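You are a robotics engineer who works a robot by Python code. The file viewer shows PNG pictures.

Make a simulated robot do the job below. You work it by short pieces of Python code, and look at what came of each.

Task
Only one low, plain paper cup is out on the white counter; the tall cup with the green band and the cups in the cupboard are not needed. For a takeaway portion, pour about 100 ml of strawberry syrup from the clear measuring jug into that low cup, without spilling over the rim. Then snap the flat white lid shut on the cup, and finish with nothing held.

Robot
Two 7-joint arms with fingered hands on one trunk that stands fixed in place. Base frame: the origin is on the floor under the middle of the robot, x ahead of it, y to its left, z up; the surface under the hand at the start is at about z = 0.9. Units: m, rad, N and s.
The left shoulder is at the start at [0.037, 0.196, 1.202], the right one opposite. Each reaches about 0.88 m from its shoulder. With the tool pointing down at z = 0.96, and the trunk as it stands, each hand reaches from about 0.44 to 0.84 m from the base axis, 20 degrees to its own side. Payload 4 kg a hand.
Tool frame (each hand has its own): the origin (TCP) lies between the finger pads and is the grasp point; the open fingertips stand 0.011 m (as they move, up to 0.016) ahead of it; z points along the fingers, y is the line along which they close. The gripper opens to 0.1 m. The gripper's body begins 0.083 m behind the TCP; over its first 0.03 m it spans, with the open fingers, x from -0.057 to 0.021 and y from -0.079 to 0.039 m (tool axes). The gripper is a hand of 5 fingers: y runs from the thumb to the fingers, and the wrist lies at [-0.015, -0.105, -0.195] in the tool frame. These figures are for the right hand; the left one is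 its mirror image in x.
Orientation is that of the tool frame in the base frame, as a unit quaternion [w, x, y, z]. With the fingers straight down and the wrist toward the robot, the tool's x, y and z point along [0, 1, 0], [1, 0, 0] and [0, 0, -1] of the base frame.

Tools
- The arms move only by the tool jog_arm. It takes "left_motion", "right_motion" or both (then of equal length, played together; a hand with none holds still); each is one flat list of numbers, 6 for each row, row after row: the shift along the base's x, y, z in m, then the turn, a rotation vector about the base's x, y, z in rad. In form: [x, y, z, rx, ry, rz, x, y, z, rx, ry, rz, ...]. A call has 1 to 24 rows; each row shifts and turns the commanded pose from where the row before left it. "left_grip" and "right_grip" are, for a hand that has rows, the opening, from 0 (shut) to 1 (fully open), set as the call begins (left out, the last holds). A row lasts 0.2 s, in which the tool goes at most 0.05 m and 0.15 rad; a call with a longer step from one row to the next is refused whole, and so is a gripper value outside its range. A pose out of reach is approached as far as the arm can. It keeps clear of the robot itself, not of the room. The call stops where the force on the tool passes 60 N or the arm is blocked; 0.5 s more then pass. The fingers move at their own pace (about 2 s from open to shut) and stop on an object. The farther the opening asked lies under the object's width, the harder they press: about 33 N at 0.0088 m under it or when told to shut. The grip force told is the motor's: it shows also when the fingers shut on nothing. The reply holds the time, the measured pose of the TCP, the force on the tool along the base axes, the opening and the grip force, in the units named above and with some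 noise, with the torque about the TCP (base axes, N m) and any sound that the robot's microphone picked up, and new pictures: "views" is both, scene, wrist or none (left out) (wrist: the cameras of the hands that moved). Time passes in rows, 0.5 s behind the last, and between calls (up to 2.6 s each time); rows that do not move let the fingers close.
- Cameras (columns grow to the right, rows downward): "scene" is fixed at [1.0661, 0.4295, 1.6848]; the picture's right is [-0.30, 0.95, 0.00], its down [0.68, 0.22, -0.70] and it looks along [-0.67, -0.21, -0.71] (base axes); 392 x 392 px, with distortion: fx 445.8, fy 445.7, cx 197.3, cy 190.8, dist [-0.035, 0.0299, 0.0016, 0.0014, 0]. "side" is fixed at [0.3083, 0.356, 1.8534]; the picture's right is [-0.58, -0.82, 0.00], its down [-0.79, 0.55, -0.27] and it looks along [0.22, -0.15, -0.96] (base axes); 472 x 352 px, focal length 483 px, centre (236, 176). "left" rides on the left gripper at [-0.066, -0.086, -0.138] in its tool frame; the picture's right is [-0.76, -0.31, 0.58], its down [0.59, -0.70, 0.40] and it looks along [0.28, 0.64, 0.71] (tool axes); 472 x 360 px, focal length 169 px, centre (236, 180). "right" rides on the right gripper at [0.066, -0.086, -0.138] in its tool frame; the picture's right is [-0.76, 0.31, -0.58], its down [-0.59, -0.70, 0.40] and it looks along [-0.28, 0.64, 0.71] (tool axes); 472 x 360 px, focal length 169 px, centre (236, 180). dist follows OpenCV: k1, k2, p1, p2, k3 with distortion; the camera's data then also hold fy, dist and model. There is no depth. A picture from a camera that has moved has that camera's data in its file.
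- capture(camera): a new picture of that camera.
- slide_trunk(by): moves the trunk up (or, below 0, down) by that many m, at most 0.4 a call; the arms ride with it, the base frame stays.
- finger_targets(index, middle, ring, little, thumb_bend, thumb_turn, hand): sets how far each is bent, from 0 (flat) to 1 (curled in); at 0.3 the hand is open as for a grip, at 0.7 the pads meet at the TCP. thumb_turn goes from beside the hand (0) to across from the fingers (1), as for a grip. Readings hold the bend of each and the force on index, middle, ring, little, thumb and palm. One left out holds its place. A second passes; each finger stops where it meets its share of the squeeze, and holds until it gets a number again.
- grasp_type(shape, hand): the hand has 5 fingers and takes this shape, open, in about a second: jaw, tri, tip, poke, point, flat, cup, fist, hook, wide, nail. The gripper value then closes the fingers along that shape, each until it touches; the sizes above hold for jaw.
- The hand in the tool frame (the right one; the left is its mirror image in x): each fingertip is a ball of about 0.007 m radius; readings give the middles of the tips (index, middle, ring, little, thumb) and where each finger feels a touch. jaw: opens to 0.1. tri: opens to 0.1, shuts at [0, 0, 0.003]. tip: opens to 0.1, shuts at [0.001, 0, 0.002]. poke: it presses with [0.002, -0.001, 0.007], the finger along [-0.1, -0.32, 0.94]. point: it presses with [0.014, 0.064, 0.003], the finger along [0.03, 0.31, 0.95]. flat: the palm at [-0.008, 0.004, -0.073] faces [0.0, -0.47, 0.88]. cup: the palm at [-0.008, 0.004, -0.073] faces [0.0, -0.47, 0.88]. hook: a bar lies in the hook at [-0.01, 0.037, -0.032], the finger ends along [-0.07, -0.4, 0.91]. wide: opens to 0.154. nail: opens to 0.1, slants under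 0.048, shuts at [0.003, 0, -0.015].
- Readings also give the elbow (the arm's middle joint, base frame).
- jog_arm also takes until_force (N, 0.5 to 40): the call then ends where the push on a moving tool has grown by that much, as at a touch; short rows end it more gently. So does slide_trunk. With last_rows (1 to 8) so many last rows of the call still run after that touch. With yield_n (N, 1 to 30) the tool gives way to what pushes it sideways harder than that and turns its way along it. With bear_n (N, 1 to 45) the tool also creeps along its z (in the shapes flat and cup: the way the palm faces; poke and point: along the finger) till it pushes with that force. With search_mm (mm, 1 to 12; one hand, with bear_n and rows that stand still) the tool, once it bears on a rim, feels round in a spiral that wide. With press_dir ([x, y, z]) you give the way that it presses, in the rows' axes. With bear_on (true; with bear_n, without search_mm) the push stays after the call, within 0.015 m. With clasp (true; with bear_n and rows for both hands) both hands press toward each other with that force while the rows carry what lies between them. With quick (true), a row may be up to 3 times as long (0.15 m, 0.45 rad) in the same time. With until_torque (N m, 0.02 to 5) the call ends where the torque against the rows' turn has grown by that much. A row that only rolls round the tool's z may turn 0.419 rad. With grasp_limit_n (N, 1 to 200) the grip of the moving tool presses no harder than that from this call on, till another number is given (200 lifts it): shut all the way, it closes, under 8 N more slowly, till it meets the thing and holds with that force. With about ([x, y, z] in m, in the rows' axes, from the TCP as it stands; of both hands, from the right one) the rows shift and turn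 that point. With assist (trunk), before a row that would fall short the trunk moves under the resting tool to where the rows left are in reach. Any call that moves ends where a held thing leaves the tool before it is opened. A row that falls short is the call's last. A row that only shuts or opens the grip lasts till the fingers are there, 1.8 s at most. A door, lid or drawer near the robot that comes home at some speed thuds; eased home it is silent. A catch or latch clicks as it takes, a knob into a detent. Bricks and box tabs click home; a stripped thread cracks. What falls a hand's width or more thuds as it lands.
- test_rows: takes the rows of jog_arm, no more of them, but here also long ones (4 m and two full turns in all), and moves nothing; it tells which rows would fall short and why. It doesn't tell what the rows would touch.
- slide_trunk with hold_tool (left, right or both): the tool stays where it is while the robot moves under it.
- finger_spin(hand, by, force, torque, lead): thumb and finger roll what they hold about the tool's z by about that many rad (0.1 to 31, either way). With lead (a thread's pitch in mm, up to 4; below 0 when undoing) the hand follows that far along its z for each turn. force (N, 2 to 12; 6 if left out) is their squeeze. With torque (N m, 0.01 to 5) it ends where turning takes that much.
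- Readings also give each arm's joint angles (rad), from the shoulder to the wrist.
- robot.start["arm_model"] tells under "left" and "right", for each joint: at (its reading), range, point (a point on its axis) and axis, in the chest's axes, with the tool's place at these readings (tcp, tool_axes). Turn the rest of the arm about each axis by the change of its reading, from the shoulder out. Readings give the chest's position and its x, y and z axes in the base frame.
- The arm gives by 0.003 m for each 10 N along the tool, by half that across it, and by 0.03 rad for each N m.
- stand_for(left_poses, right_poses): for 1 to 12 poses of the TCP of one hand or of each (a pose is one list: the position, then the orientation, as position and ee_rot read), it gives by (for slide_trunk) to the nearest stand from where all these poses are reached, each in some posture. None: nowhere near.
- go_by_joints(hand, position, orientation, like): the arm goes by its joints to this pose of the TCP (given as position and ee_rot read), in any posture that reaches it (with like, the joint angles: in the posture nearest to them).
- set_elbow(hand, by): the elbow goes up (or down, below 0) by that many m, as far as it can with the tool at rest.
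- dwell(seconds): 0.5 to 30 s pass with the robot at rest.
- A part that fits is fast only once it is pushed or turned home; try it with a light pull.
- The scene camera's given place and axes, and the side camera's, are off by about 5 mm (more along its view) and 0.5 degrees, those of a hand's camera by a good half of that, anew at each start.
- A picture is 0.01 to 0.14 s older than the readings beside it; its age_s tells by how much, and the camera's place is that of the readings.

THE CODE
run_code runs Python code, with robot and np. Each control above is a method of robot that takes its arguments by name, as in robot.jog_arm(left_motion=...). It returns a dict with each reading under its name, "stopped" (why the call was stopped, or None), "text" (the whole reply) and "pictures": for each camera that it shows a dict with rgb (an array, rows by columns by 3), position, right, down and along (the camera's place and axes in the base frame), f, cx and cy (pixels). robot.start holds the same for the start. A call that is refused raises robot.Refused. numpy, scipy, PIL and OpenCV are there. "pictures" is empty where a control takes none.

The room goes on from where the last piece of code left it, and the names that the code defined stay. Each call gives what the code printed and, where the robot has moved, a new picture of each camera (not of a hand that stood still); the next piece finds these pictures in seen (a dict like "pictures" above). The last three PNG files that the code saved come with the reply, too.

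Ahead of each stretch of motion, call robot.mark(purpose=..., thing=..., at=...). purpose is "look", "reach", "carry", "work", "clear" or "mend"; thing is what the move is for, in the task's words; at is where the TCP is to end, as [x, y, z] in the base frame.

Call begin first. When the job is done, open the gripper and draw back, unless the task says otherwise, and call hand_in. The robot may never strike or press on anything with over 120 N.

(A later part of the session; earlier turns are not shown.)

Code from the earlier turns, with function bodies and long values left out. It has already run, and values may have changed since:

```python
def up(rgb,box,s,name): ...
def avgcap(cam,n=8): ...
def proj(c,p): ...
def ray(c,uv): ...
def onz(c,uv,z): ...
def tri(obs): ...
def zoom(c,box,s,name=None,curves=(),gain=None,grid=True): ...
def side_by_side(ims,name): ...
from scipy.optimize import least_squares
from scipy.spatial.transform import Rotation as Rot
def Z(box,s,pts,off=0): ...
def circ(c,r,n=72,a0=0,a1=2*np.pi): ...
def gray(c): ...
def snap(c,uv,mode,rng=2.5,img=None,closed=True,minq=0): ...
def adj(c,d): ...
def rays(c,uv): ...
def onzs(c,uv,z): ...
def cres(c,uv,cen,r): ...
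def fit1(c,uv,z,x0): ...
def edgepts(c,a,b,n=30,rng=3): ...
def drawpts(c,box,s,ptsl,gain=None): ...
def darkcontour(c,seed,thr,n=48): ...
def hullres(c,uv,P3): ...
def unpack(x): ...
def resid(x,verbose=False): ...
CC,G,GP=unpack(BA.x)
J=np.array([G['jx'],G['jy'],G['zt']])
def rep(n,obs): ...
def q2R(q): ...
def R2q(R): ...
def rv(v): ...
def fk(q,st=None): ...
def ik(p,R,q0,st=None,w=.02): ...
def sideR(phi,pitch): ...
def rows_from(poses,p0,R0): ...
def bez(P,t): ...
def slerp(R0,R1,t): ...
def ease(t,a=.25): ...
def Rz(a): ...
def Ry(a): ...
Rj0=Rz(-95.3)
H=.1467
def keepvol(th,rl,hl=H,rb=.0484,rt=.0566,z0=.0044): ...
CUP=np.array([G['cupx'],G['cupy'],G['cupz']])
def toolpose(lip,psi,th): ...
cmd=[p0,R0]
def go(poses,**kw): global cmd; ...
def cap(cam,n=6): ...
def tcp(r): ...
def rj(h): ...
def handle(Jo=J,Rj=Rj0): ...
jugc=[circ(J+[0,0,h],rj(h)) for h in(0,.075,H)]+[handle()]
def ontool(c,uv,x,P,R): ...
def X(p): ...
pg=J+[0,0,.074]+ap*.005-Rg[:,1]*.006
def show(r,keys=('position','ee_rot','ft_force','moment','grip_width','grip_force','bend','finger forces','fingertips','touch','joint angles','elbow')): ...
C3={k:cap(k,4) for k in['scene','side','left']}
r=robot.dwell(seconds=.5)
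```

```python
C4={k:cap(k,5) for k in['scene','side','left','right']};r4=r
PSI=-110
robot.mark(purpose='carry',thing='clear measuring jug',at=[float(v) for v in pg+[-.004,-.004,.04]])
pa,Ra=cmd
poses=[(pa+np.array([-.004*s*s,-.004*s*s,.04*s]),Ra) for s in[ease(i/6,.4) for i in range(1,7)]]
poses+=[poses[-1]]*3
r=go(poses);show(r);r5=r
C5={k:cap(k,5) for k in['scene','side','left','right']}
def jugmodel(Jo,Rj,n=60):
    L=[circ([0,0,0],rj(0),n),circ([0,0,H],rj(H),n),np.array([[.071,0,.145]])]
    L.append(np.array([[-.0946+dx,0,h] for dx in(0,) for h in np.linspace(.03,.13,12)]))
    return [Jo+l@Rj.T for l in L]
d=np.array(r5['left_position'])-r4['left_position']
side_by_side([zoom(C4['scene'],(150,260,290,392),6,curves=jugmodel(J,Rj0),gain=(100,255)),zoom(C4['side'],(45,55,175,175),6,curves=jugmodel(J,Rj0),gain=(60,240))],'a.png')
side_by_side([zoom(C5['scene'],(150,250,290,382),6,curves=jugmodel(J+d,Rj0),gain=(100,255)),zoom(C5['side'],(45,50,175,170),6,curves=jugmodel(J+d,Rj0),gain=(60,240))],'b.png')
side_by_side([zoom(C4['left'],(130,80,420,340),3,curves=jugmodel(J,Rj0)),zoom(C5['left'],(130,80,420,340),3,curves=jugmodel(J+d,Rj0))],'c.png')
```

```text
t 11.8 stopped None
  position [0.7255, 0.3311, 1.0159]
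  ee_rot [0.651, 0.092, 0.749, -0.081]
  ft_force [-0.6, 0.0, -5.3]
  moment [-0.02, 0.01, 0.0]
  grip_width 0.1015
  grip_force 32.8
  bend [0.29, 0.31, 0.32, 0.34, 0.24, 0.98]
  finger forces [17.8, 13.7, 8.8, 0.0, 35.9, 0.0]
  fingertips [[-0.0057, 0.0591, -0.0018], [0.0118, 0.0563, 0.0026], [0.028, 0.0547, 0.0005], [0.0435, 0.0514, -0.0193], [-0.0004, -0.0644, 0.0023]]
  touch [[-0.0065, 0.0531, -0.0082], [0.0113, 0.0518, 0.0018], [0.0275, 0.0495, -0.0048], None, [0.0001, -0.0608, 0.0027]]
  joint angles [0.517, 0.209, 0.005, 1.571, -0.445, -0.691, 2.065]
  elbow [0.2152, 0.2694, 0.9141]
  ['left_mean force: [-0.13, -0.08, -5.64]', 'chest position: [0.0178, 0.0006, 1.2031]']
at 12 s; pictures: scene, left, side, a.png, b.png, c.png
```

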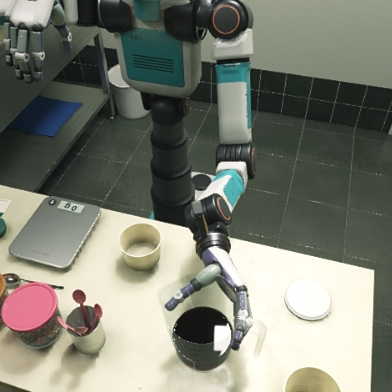

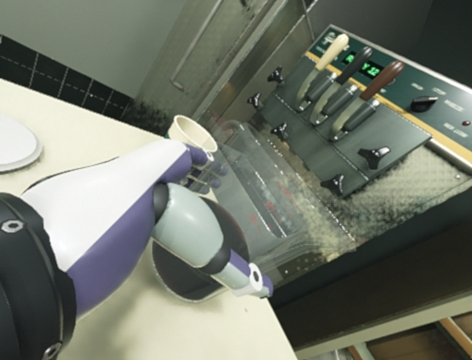

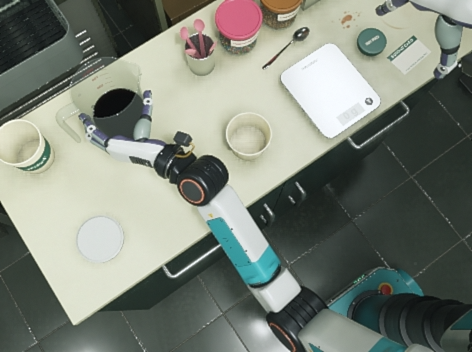

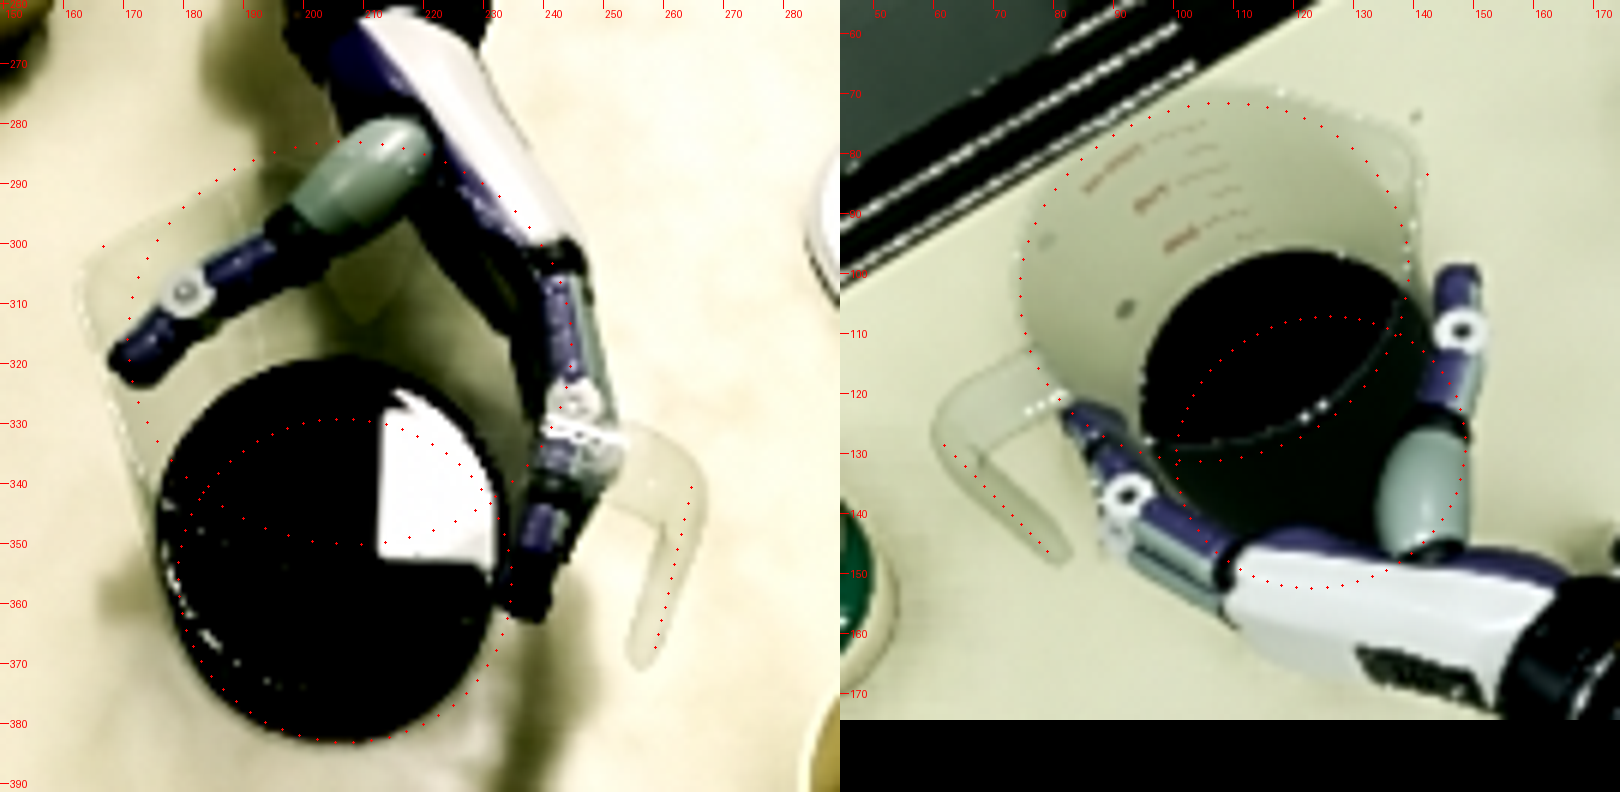

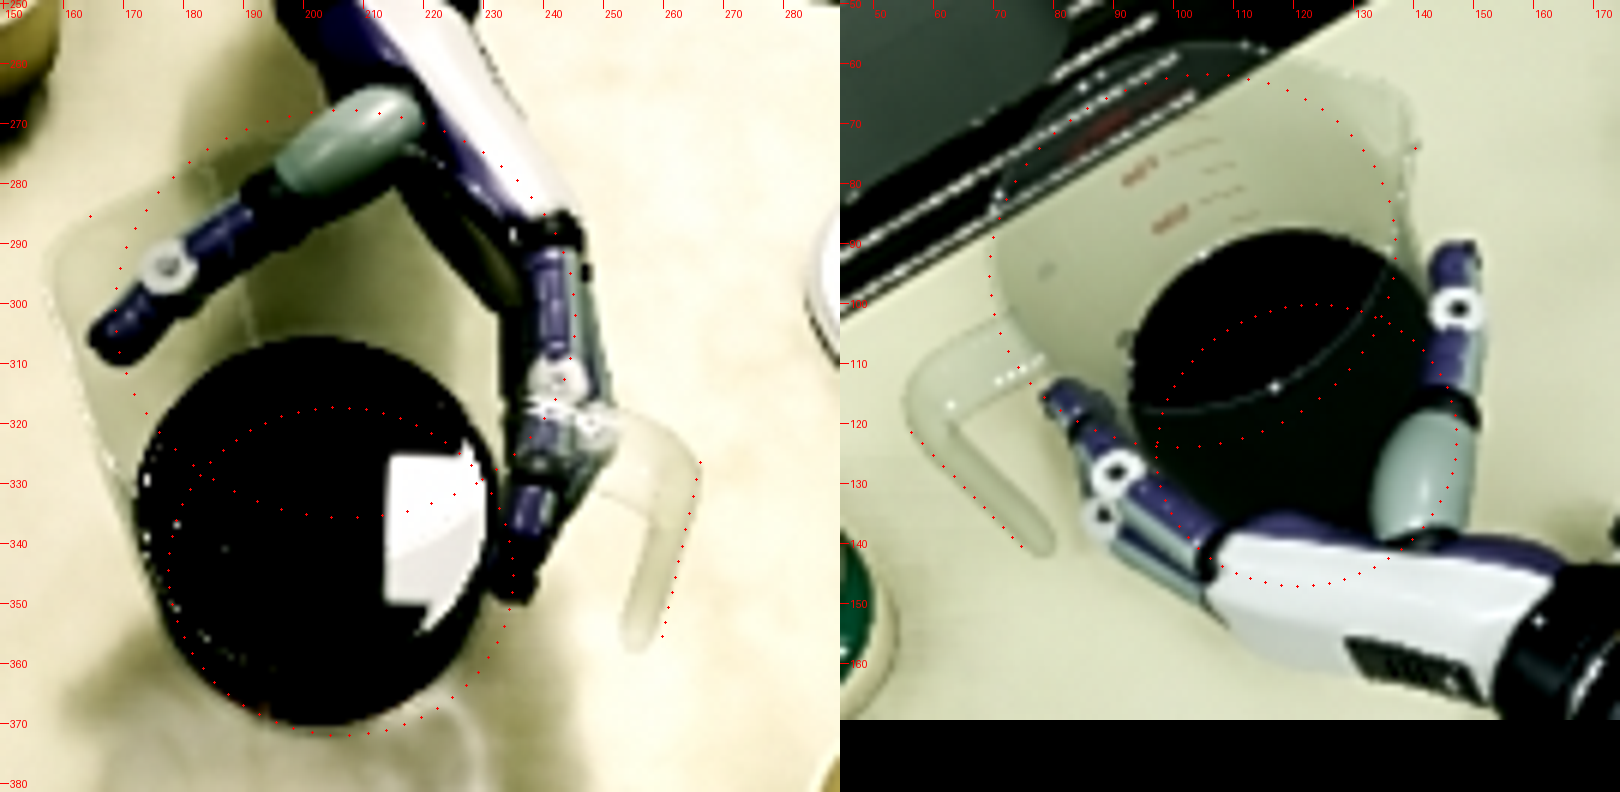

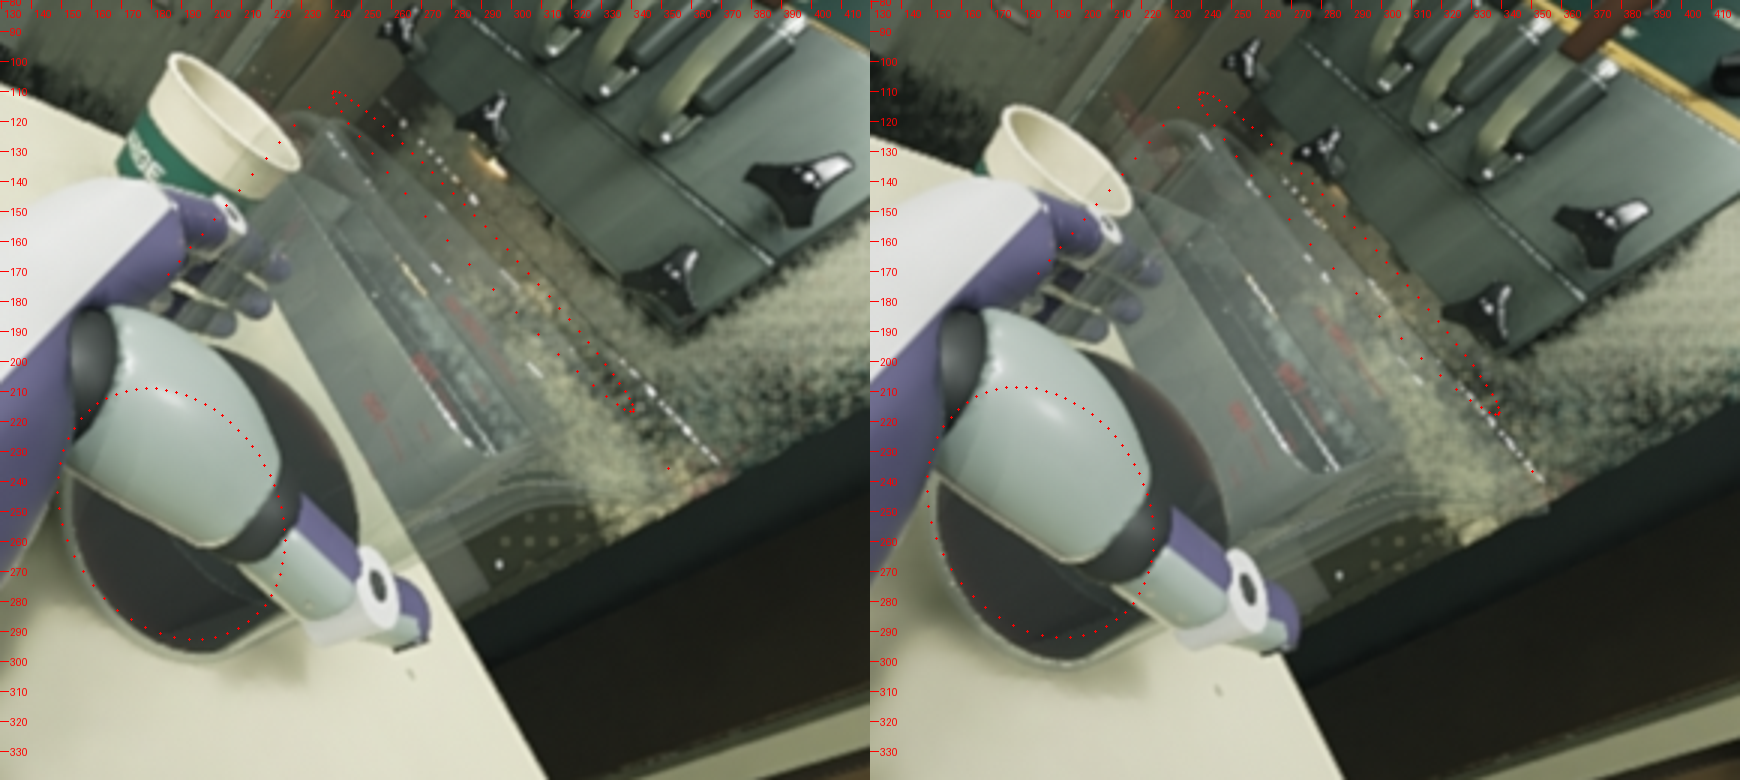

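```python
def curveres(c,uv,P3):
    q=proj(c,P3);a=q;b=np.roll(q,-1,0);t=b-a;L=(t*t).sum(1)
    out=[]
    for u in uv:
        s=np.clip(((u-a)*t).sum(1)/L,0,1);d=u-(a+t*s[:,None]);i=np.argmin((d*d).sum(1))
        out.append((d[i,0]*t[i,1]-d[i,1]*t[i,0])/np.sqrt(L[i]))
    return np.array(out)
LM={'spout':np.array([.072,0,.1425]),'hend':np.array([-.0946,0,.0309]),'elbow':np.array([-.0901,0,.1322])}
def fitjug(C,pts,rims,bots,Jo,Rj):
    def res(x):
        o=Jo+x[:3];R=rv(x[3:])@Rj;out=[]
        for (k,n),uv in pts.items(): out.append((proj(C[k],o+R@LM[n])[0]-uv)/(1 if k!='left' else 2.5))
        for k,uv in rims.items(): out.append(curveres(C[k],uv,o+circ([0,0,H],rj(H),120)@R.T))
        for k,uv in bots.items(): out.append(curveres(C[k],uv,o+circ([0,0,0.001],rj(0),120)@R.T)/(1 if k!='left' else 2))
        return np.concatenate(out)
    s=least_squares(res,np.zeros(6),loss='soft_l1',x_scale=[.01]*3+[.1]*3);print('res',s.fun.round(1))
    return Jo+s.x[:3],rv(s.x[3:])@Rj
zs=lambda p:Z((150,250),6,p); zd=lambda p:Z((45,50),6,p,840); zl=lambda p:Z((130,80),3,p,870)
Jo,Rj=fitjug(C5,{('scene','spout'):zs([(45,250)])[0],('scene','hend'):zs([(636,634)])[0],('scene','elbow'):zs([(672,472)])[0],
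('side','spout'):zd([(1405,92)])[0],('side','hend'):zd([(1040,543)])[0],('side','elbow'):zd([(935,385)])[0],('left','spout'):zl([(1548,510)])[0]},
{'side':zd([(1130,412),(1200,410),(1275,386),(1340,340),(1385,275),(993,200),(1040,105),(1100,65),(1200,41),(1260,47)])},
{'left':zl([(932,520),(960,592),(1010,647),(1070,667),(1140,647)])},J+d,Rj0)
print(Jo,Jo-J-d,'up',Rj[:,2],'spout az',np.degrees(np.arctan2(Rj[1,0],Rj[0,0])),np.degrees(Rot.from_matrix(Rj0.T@Rj).as_rotvec()))
P,R=tcp(r5);print('jug axis in tool',((Jo+Rj@[0,0,.074]-P)@R).round(4))
side_by_side([zoom(C5['scene'],(150,250,290,382),5,curves=jugmodel(Jo,Rj),gain=(100,255)),zoom(C5['side'],(45,50,175,170),5,curves=jugmodel(Jo,Rj),gain=(60,240)),zoom(C5['left'],(130,80,420,340),2,curves=jugmodel(Jo,Rj))],'b.png')
```

```text
res [ 0.6  0.5 -0.5 -0.7 -2.9  0.2  1.6  2.6  1.3 -0.9  0.1  2.7  0.4 -1.7
 -1.3 -0.6 -0.4 -0.6 -1.  -1.4 -2.5 -1.8 -0.8 -0.5 -1.5 -0.9 -1.  -0.5
 -1.4]
[0.72440513 0.32832535 0.93924322] [ 0.00076669 -0.00918554 -0.00103502] up [0.06311324 0.02314575 0.99773794] spout az -93.10196398190664 [-3.51146021 -1.59022508  2.15014112]
jug axis in tool [ 0.0023 -0.0002  0.0041]
at 12 s; pictures: b.png
```

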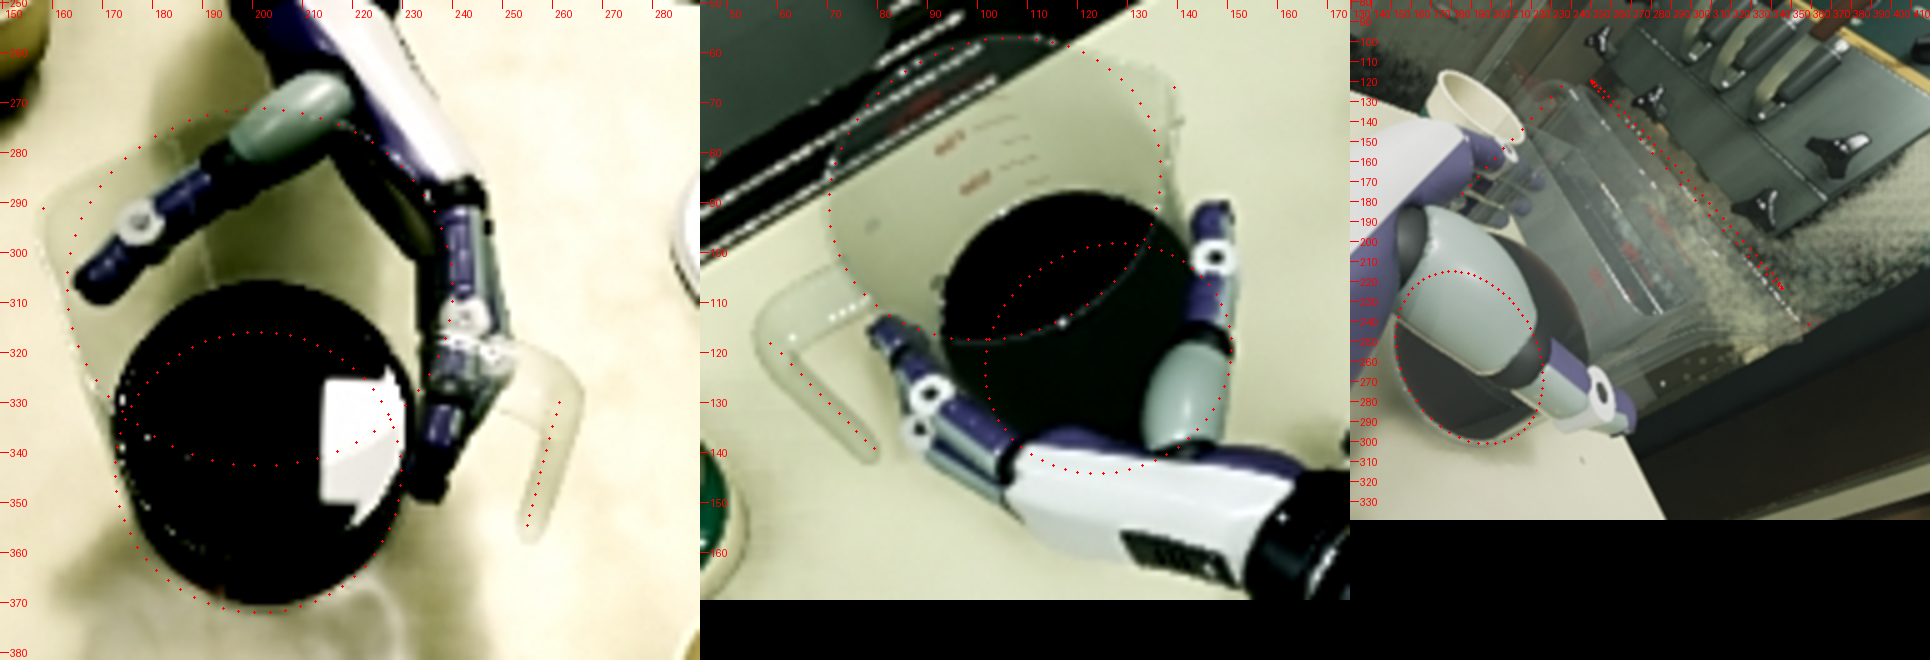

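```python
C5={k:cap(k,10) for k in['scene','side','left','right']}
zoom(C5['scene'],(150,255,275,380),9,'a.png',gain=(120,255))
zoom(C5['side'],(48,48,160,155),10,'b.png',gain=(20,235))
side_by_side([zoom(C5['right'],(45,20,150,130),8,gain=(40,230)),zoom(C5['left'],(200,100,380,300),5,gain=(20,170))],'c.png')
```

```text
at 12 s; pictures: a.png, b.png, c.png
```

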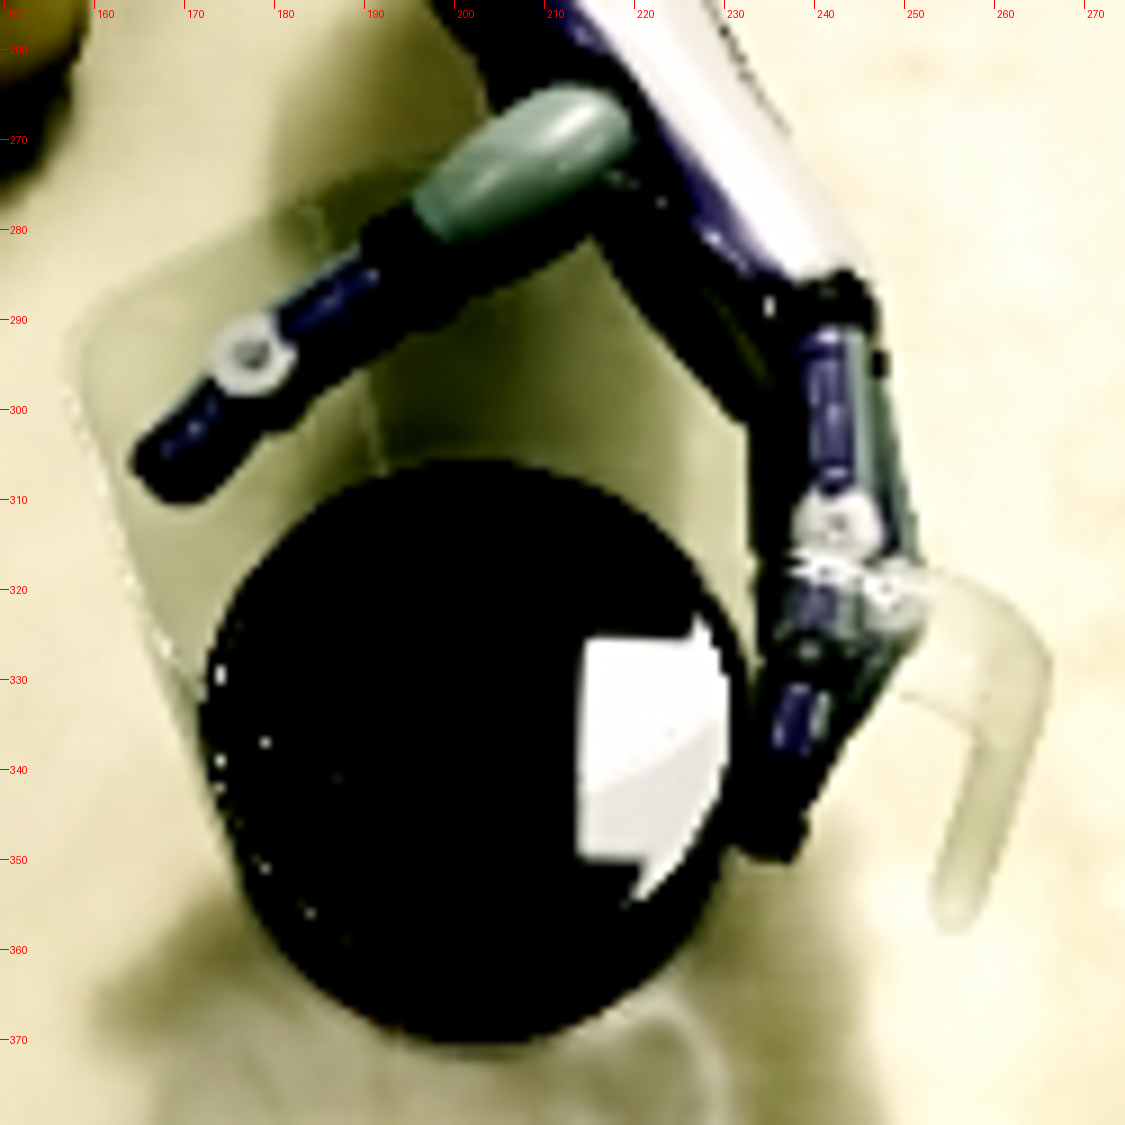

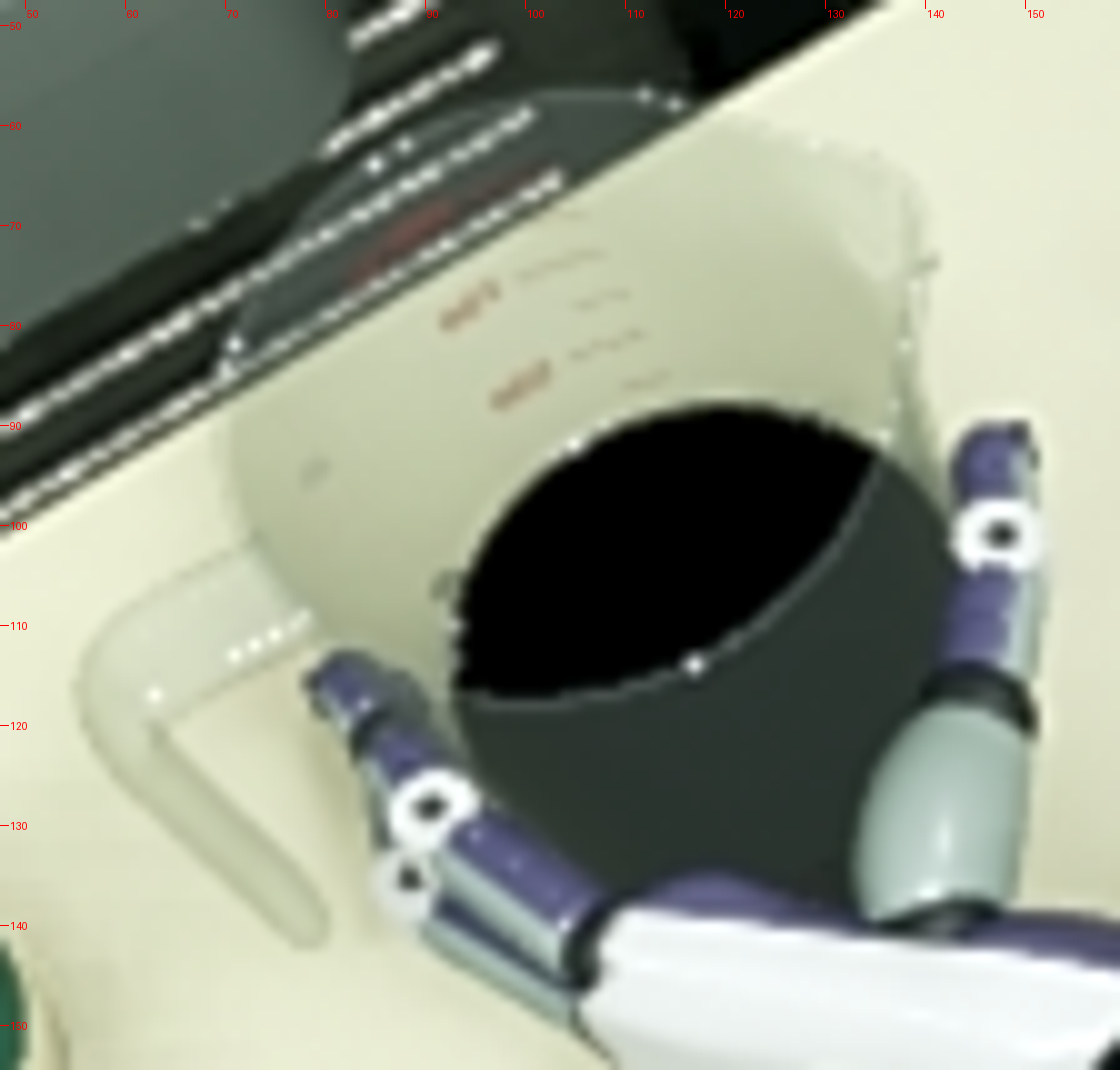

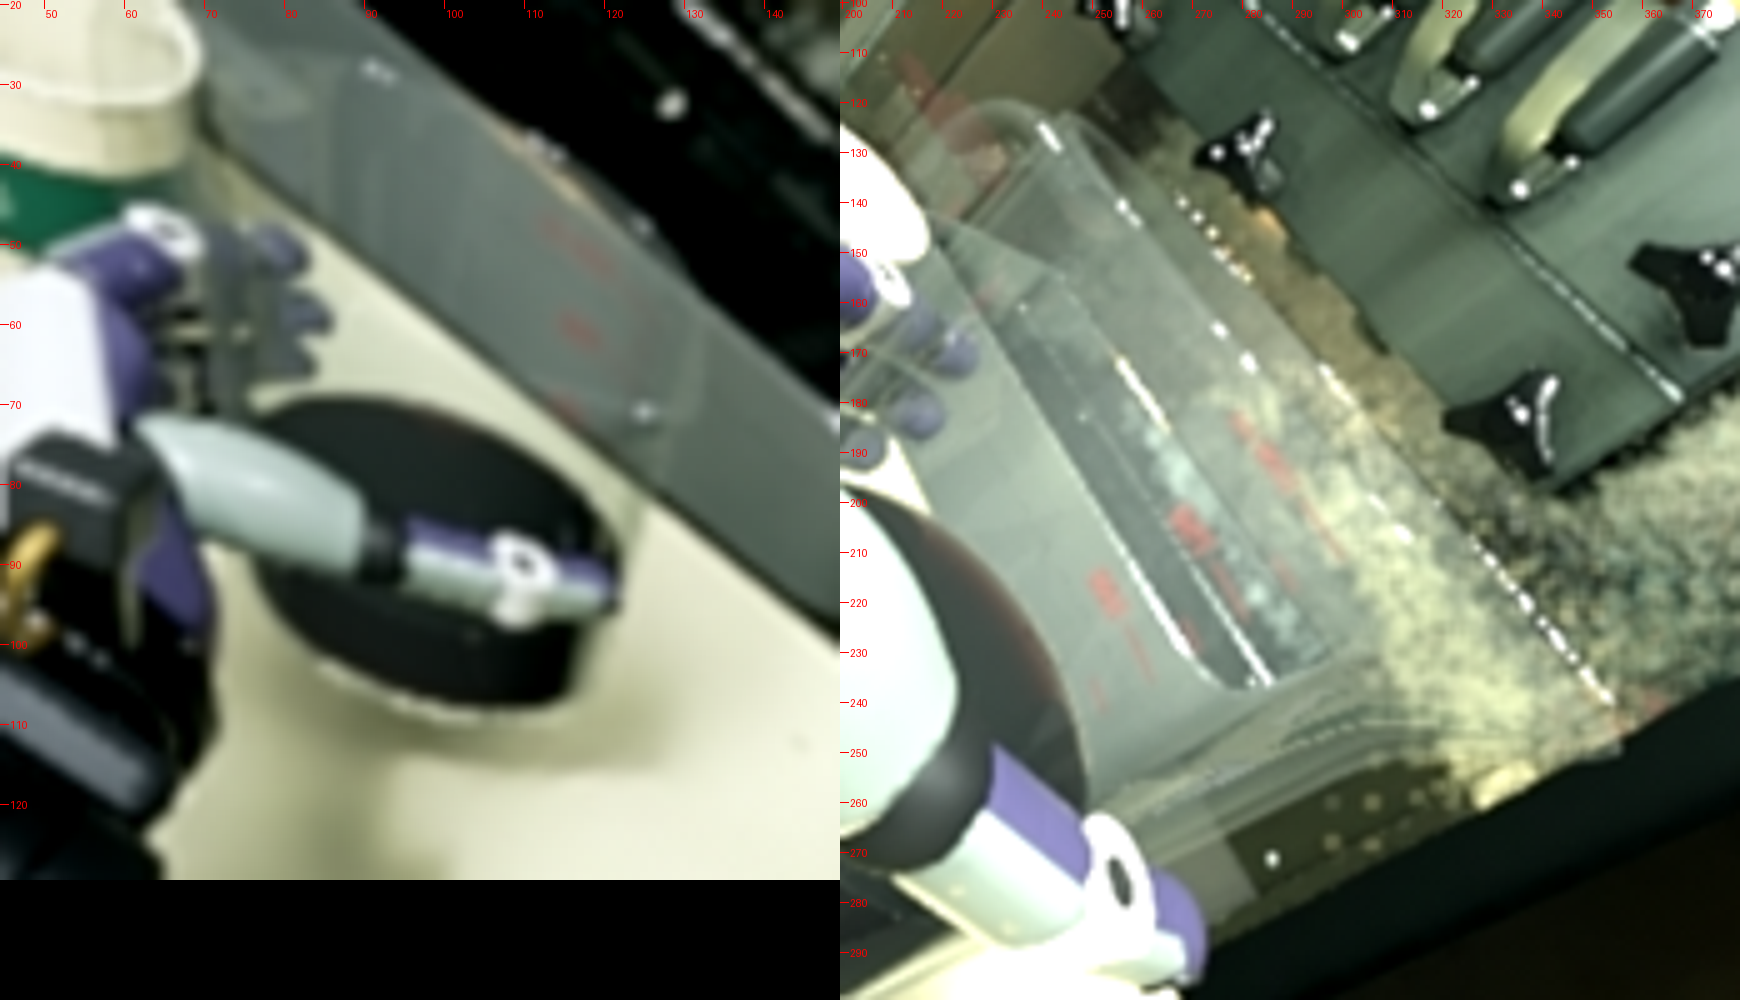

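```python
zs=lambda p:Z((150,255),9,p); zd=lambda p:Z((48,48),10,p); zl=lambda p:Z((200,100),5,p,840)
def fitjug(C,pts,rims,Jo,Rj,touch=None,verbose=True):
    def res(x):
        o=Jo+x[:3];R=rv(x[3:6])@Rj;out=[[x[6]/.001]]
        for (k,n),uv in pts.items(): out.append((proj(C[k],o+R@LM[n])[0]-uv)/(1 if k!='left' else 2.5))
        for k,uv in rims.items(): out.append(curveres(C[k],uv,o+circ([0,0,H],rj(H)+x[6],120)@R.T)/(1 if k!='left' else 2.5))
        if touch is not None:
            t=(touch-o)@R;e=np.hypot(t[:,0],t[:,1])-rj(t[:,2]);out.append((e-e.mean())/.001)
            if verbose and x is XF: print('touch',e.round(4))
        return np.concatenate(out)
    XF=None
    s=least_squares(res,np.zeros(7),x_scale=[.01]*3+[.1]*3+[.01]);XF=s.x;res(XF)
    if verbose:print('res',s.fun.round(1))
    return Jo+s.x[:3],rv(s.x[3:6])@Rj
P,R=tcp(r5)
tch=P+np.array([t for t in r5['left_touch'] if t is not None])@R.T
Jo,Rj=fitjug(C5,{('scene','spout'):zs([(66,338)])[0],('scene','hend'):zs([(958,912)])[0],('scene','elbow'):zs([(1003,655)])[0],
('side','spout'):zd([(913,180)])[0],('side','hend'):zd([(303,922)])[0],('side','elbow'):zd([(128,675)])[0],('left','spout'):zl([(1620,750)])[0]},
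{'side':zd([(480,705),(560,703),(694,665),(780,600),(850,510),(215,420),(235,330),(300,215),(440,110),(570,88),(675,100),(240,520)]),
'scene':zs([(320,185),(410,168),(595,820),(655,790)]),'left':zl([(1070,113),(1130,175),(1330,370),(1480,540)])},J+d,Rj0,tch)
print(Jo,Jo-J-d,'up',Rj[:,2],'spout az',np.degrees(np.arctan2(Rj[1,0],Rj[0,0])),np.degrees(Rot.from_matrix(Rj0.T@Rj).as_rotvec()))
print('jug axis in tool',((Jo+Rj@[0,0,.074]-P)@R).round(4))
side_by_side([zoom(C5['scene'],(150,250,290,382),5,curves=jugmodel(Jo,Rj),gain=(100,255)),zoom(C5['side'],(45,50,175,170),5,curves=jugmodel(Jo,Rj),gain=(60,240)),zoom(C5['left'],(130,80,420,340),2,curves=jugmodel(Jo,Rj))],'b.png')
```

```text
touch [ 0.0005 -0.0002  0.0005  0.0054]
res [ 1.9 -0.1  1.4 -2.5 -1.1 -3.1  2.6  0.9  0.7  3.  -0.6  0.9  1.4  0.3
 -1.6 -0.4 -0.2 -0.4  0.2  0.4 -0.5 -0.2 -0.4 -0.5  0.6  1.1  0.4  0.5
  1.2 -1.9 -1.6 -0.9 -0.4  0.6  0.1 -1.  -1.7 -1.1  3.8]
[0.72493279 0.32545311 0.93759533] [ 0.00129435 -0.01205779 -0.00268292] up [0.07424728 0.03976101 0.99644689] spout az -92.43342451046495 [-4.09399499 -2.56631023  2.77548991]
jug axis in tool [ 0.0038 -0.0014  0.006 ]
at 12 s; pictures: b.png
```

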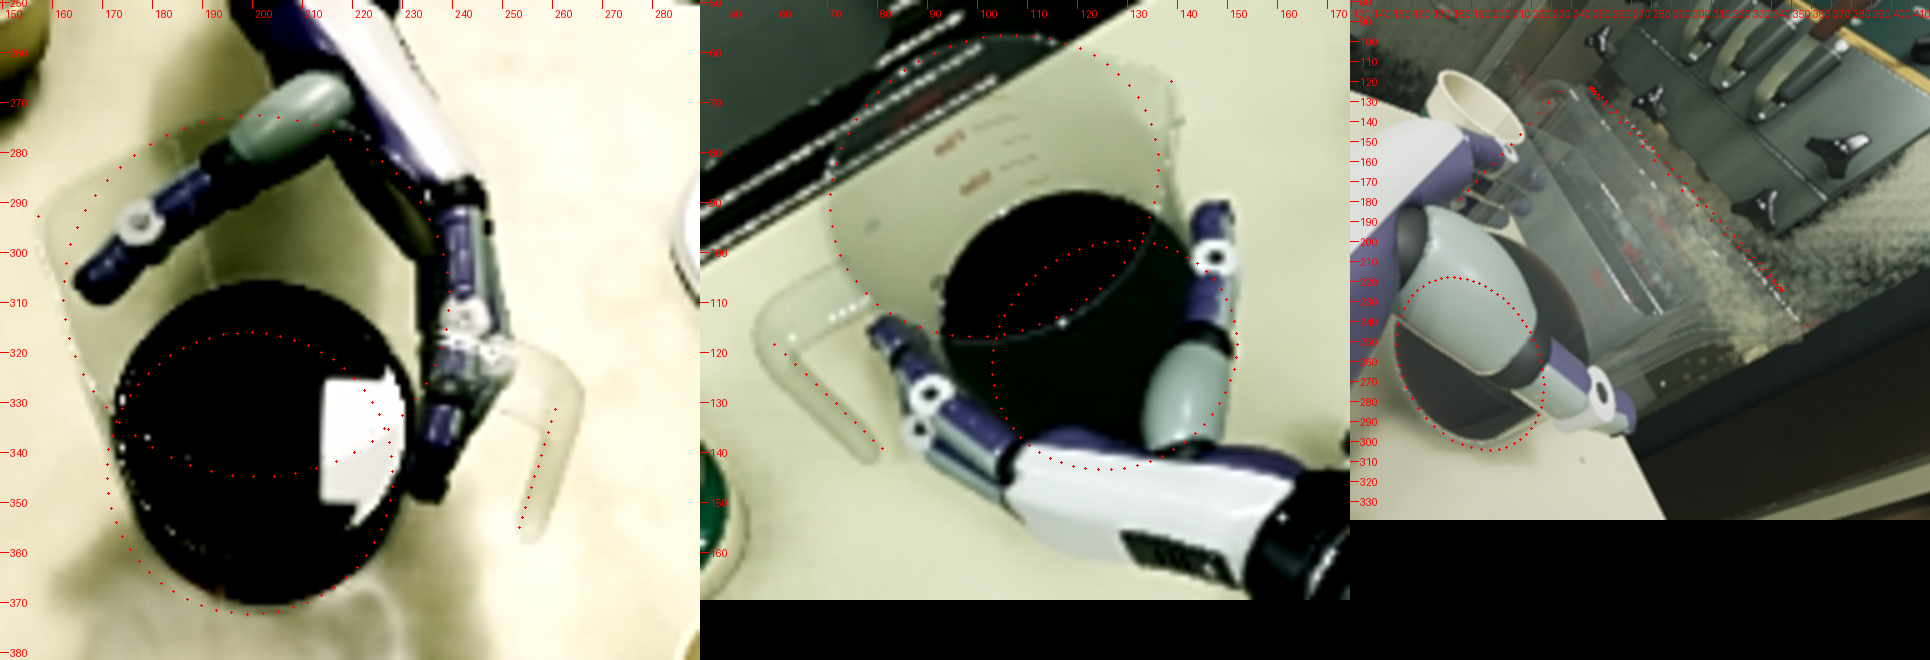

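```python
Jo,Rj=fitjug(C5,{('scene','spout'):zs([(66,338)])[0],('scene','hend'):zs([(958,912)])[0],('scene','elbow'):zs([(1003,655)])[0],
('side','spout'):zd([(913,180)])[0],('side','hend'):zd([(303,922)])[0],('side','elbow'):zd([(128,675)])[0]},
{'side':zd([(480,705),(560,703),(694,665),(780,600),(850,510),(215,420),(235,330),(300,215),(440,110),(570,88),(675,100),(240,520)]),
'scene':zs([(320,185),(410,168),(595,820),(655,790)])},J+d,Rj0)
print(Jo,Jo-J-d,'up',Rj[:,2],'spout az',np.degrees(np.arctan2(Rj[1,0],Rj[0,0])),np.degrees(Rot.from_matrix(Rj0.T@Rj).as_rotvec()))
print('jug axis in tool',((Jo+Rj@[0,0,.074]-P)@R).round(4))
t=(tch-Jo)@Rj;print((np.hypot(t[:,0],t[:,1])-rj(t[:,2])).round(4),t.round(3))
side_by_side([zoom(C5['scene'],(150,250,290,382),5,curves=jugmodel(Jo,Rj),gain=(100,255)),zoom(C5['side'],(45,50,175,170),5,curves=jugmodel(Jo,Rj),gain=(60,240)),zoom(C5['left'],(130,80,420,340),2,curves=jugmodel(Jo,Rj))],'b.png')
LIP=LM['spout'];Tp=Rj.T@(P-Jo);TR=Rj.T@R
print(Tp,P,cmd[0])
```

```text
res [ 1.5  0.7  2.1 -0.1 -0.7 -1.6  1.9  0.1  1.2  0.6 -0.3 -0.5  1.6 -0.2
 -0.2 -0.5 -0.1 -0.   0.5  0.7  0.3 -0.4  0.2  0.3  1.3 -0.4  0.6 -2.1
 -1.6]
[0.72653902 0.3298931  0.93821613] [ 0.00290058 -0.0076178  -0.00206211] up [0.06307336 0.02002277 0.99780802] spout az -92.11894007650584 [-3.53458819 -1.38103658  3.13992315]
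jug axis in tool [0.003  0.0017 0.0059]
[-0.0021 -0.0033 -0.0028  0.0084] [[-0.053 -0.003  0.086]
 [-0.05   0.006  0.068]
 [-0.05  -0.002  0.052]
 [ 0.061 -0.016  0.075]]
[ 0.00057155 -0.00592017  0.07747222] [0.7255 0.3311 1.0159] [0.72613838 0.32887951 1.01557825]
at 12 s; pictures: b.png
```

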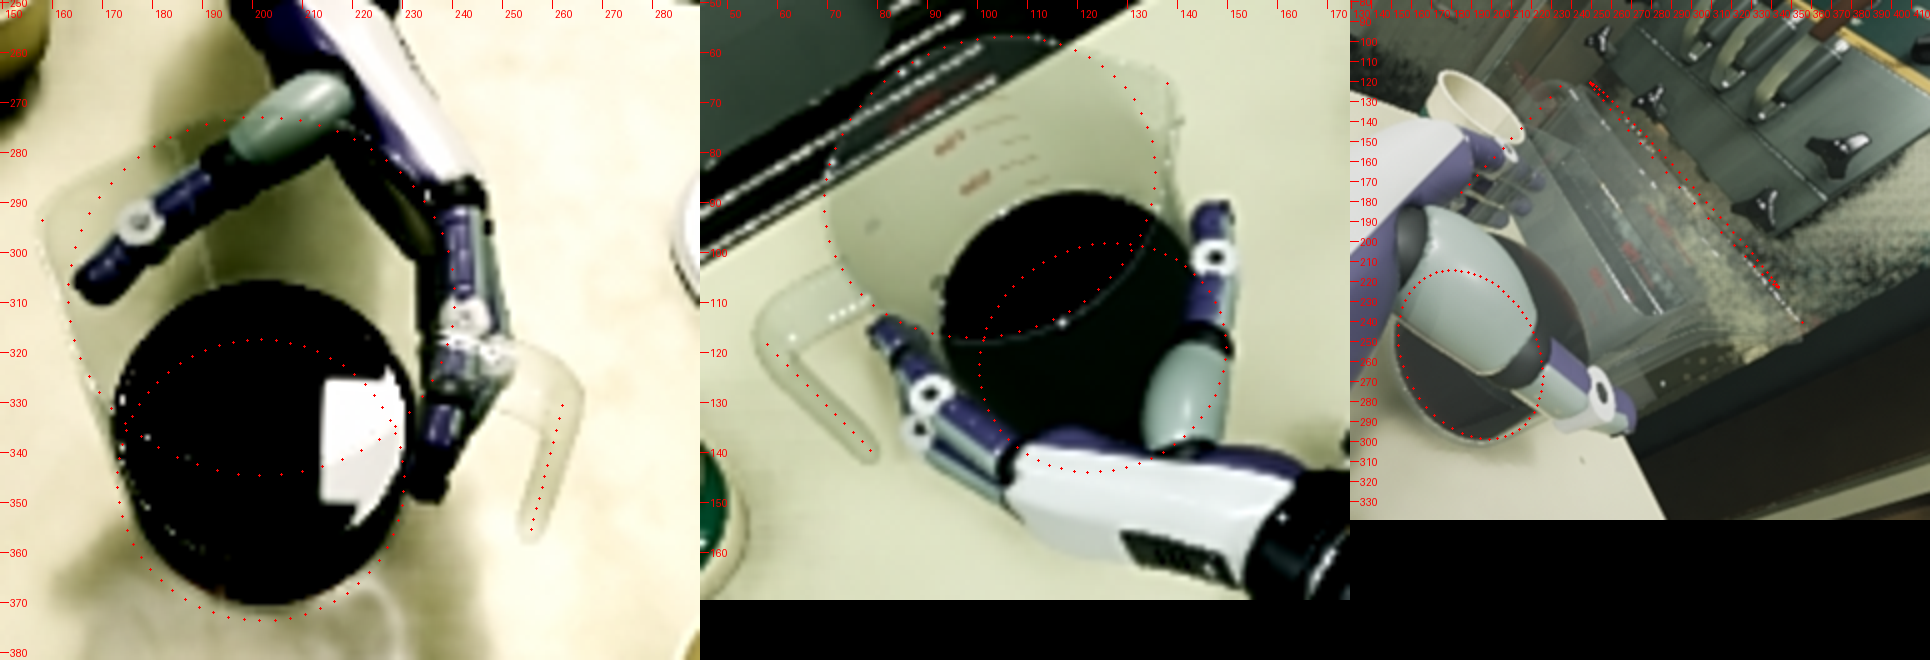

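```python
# hand as spheres in the tool frame
HS=[([0,-.0644,.002],.010),([0,-.058,-.024],.013),([0,-.046,-.048],.014),([0,-.033,-.068],.019),([.018,-.02,-.10],.035),([.015,-.06,-.135],.045),([.015,-.105,-.195],.066),([-.066,-.086,-.138],.028),([.045,.0,-.08],.016),([.0435,.05,-.02],.012)]
def clear(p,R):
    Rj_=R@TR.T;o=p-Rj_@Tp
    pts=[(p+R@np.array(c),r) for c,r in HS]+[(o+Rj_@q,0) for h in np.linspace(0,H,12) for q in circ([0,0,h],rj(h)+.002,24)]+[(o+Rj_@LIP,.002)]
    dc=[];dt=[]
    for q,r in pts:
        rad=np.hypot(*(q-CUP)[:2]);dz=q[2]-CUP[2]-.001
        dc.append(np.hypot(max(rad-.046,0),max(dz,0))-r)
        dt.append(np.hypot(max(.451-q[0],0),max(q[2]-G['zt'],0))-r)
    return round(min(dc),3),int(np.argmin(dc)),round(min(dt),3),int(np.argmin(dt))
PSI=-110;dirv=np.array([np.cos(np.radians(PSI)),np.sin(np.radians(PSI)),0])
def liph(th): return np.interp(th,[45,58,66,80],[.058,.038,.030,.026])
def pourpose(th,off=np.zeros(3)): return toolpose(CUP-dirv*.009+[0,0,liph(th)]+off,PSI,th)
for th in(45,50,55,60,65,70,75,80):print(th,pourpose(th)[0].round(3),clear(*pourpose(th)))
pa,Ra=cmd;pb,Rb=pourpose(48)
N=20;poses=[]
Rup=Rz(PSI)@TR
for i in range(1,N+1):
    s=ease(i/N,.3)
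    Ru=slerp(Ra,Rup,min(1,s/.8));k=np.clip((s-.25)/.75,0,1);k=k*k*(2-k)
    ax=(Ru@TR.T)[:,1]
    poses.append((bez([pa,pa+[-.03,-.02,.025],pb+[.015,.04,.015],pb],s),rv(ax*np.radians(48)*k)@Ru))
for p,R in poses:print(p.round(3),clear(p,R))
rows=rows_from(poses,*cmd);print(np.linalg.norm(np.reshape(rows,(-1,2,3)),axis=2).round(3).T)
print(robot.test_rows(left_motion=rows_from(poses+[pourpose(t) for t in(55,62,70,78)],*cmd))['text'])
```

```text
45 [0.585 0.248 1.025] (np.float64(0.014), 0, np.float64(0.032), 10)
50 [0.585 0.247 1.026] (np.float64(0.015), 0, np.float64(0.035), 10)
55 [0.584 0.246 1.027] (np.float64(0.017), 0, np.float64(0.038), 10)
60 [0.584 0.244 1.028] (np.float64(0.019), 0, np.float64(0.039), 6)
65 [0.583 0.241 1.031] (np.float64(0.021), 0, np.float64(0.039), 6)
70 [0.581 0.238 1.036] (np.float64(0.023), 0, np.float64(0.041), 6)
75 [0.58  0.234 1.042] (np.float64(0.024), 298, np.float64(0.044), 6)
80 [0.578 0.229 1.048] (np.float64(0.023), 298, np.float64(0.047), 6)
[0.726 0.329 1.016] (np.float64(0.044), 6, np.float64(0.033), 17)
[0.724 0.327 1.017] (np.float64(0.045), 6, np.float64(0.035), 17)
[0.721 0.326 1.019] (np.float64(0.048), 6, np.float64(0.037), 17)
[0.716 0.323 1.022] (np.float64(0.051), 6, np.float64(0.04), 17)
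[0.709 0.32  1.025] (np.float64(0.056), 6, np.float64(0.043), 17)
[0.699 0.316 1.028] (np.float64(0.063), 6, np.float64(0.047), 17)
[0.688 0.311 1.031] (np.float64(0.07), 6, np.float64(0.05), 17)
[0.675 0.306 1.033] (np.float64(0.076), 6, np.float64(0.052), 14)
[0.663 0.301 1.035] (np.float64(0.083), 6, np.float64(0.052), 11)
[0.65  0.296 1.036] (np.float64(0.082), 0, np.float64(0.05), 11)
[0.637 0.29  1.036] (np.float64(0.07), 0, np.float64(0.047), 10)
[0.625 0.284 1.035] (np.float64(0.059), 0, np.float64(0.044), 10)
[0.614 0.278 1.035] (np.float64(0.048), 0, np.float64(0.041), 10)
[0.604 0.271 1.033] (np.float64(0.039), 0, np.float64(0.038), 10)
[0.597 0.264 1.031] (np.float64(0.031), 0, np.float64(0.037), 10)
[0.591 0.258 1.029] (np.float64(0.025), 0, np.float64(0.036), 10)
[0.588 0.254 1.028] (np.float64(0.02), 0, np.float64(0.035), 10)
[0.586 0.25  1.027] (np.float64(0.017), 0, np.float64(0.034), 10)
[0.585 0.248 1.026] (np.float64(0.015), 0, np.float64(0.034), 10)
[0.585 0.248 1.026] (np.float64(0.015), 0, np.float64(0.034), 10)
[[0.001 0.002 0.004 0.006 0.008 0.011 0.013 0.013 0.014 0.014 0.014 0.013
  0.013 0.012 0.01  0.008 0.006 0.004 0.002 0.001]
 [0.002 0.007 0.012 0.017 0.021 0.026 0.029 0.042 0.062 0.079 0.094 0.104
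  0.11  0.113 0.096 0.074 0.054 0.036 0.021 0.007]]
every row is in reach
left fingertips at the last pose, as now bent (base frame): [[0.59, 0.232, 1.105], [0.599, 0.247, 1.098], [0.6, 0.263, 1.095], [0.585, 0.283, 1.093], [0.564, 0.225, 0.983]]
at 12 s; pictures: scene, side
```

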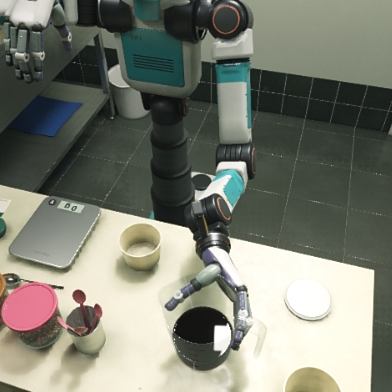

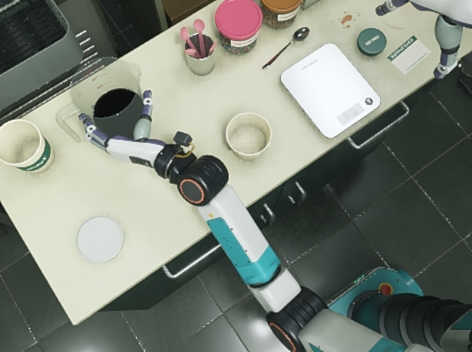

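```python
robot.mark(purpose='carry',thing='clear measuring jug',at=[float(v) for v in pb])
r=go(poses+[poses[-1]]*2);show(r);r6=r
C6={k:cap(k,8) for k in['scene','side','left','right']}
def jugnow(r):
    P,R=tcp(r);Rj_=R@TR.T;return P-Rj_@Tp,Rj_
Jo,Rj=jugnow(r);cupc=[circ(CUP,G['cupr'])]
side_by_side([zoom(C6['scene'],(110,170,270,310),6,curves=jugmodel(Jo,Rj)+cupc),zoom(C6['side'],(150,70,290,210),6,curves=jugmodel(Jo,Rj)+cupc)],'a.png')
zoom(C6['left'],(120,60,472,360),4,'b.png',curves=jugmodel(Jo,Rj)+cupc)
zoom(C6['right'],(20,70,160,210),7,'c.png',curves=jugmodel(Jo,Rj)+cupc)
```

```text
t 16.3 stopped None
  position [0.5838, 0.2479, 1.0259]
  ee_rot [0.614, 0.468, 0.62, 0.139]
  ft_force [-0.1, 0.0, -5.7]
  moment [-0.07, 0.07, 0.04]
  grip_width 0.1021
  grip_force 33.4
  bend [0.3, 0.32, 0.33, 0.34, 0.23, 0.97]
  finger forces [16.6, 13.2, 8.4, 0.0, 38.3, 0.0]
  fingertips [[-0.0051, 0.0586, -0.0018], [0.0103, 0.0546, 0.0038], [0.0284, 0.0546, -0.0005], [0.0435, 0.0514, -0.0193], [-0.001, -0.0661, 0.0011]]
  touch [[-0.007, 0.0517, -0.0077], [0.0111, 0.0516, 0.0007], [0.0262, 0.0494, -0.0036], None, [-0.0007, -0.0619, 0.0033]]
  joint angles [0.061, 0.391, -0.016, 1.995, -0.653, -0.195, 1.738]
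  elbow [0.0663, 0.3268, 0.8849]
  ['left_mean force: [-0.22, -0.59, -5.61]', 'chest position: [0.0176, 0.0005, 1.2034]']
at 16 s; pictures: scene, left, side, a.png, b.png, c.png
```

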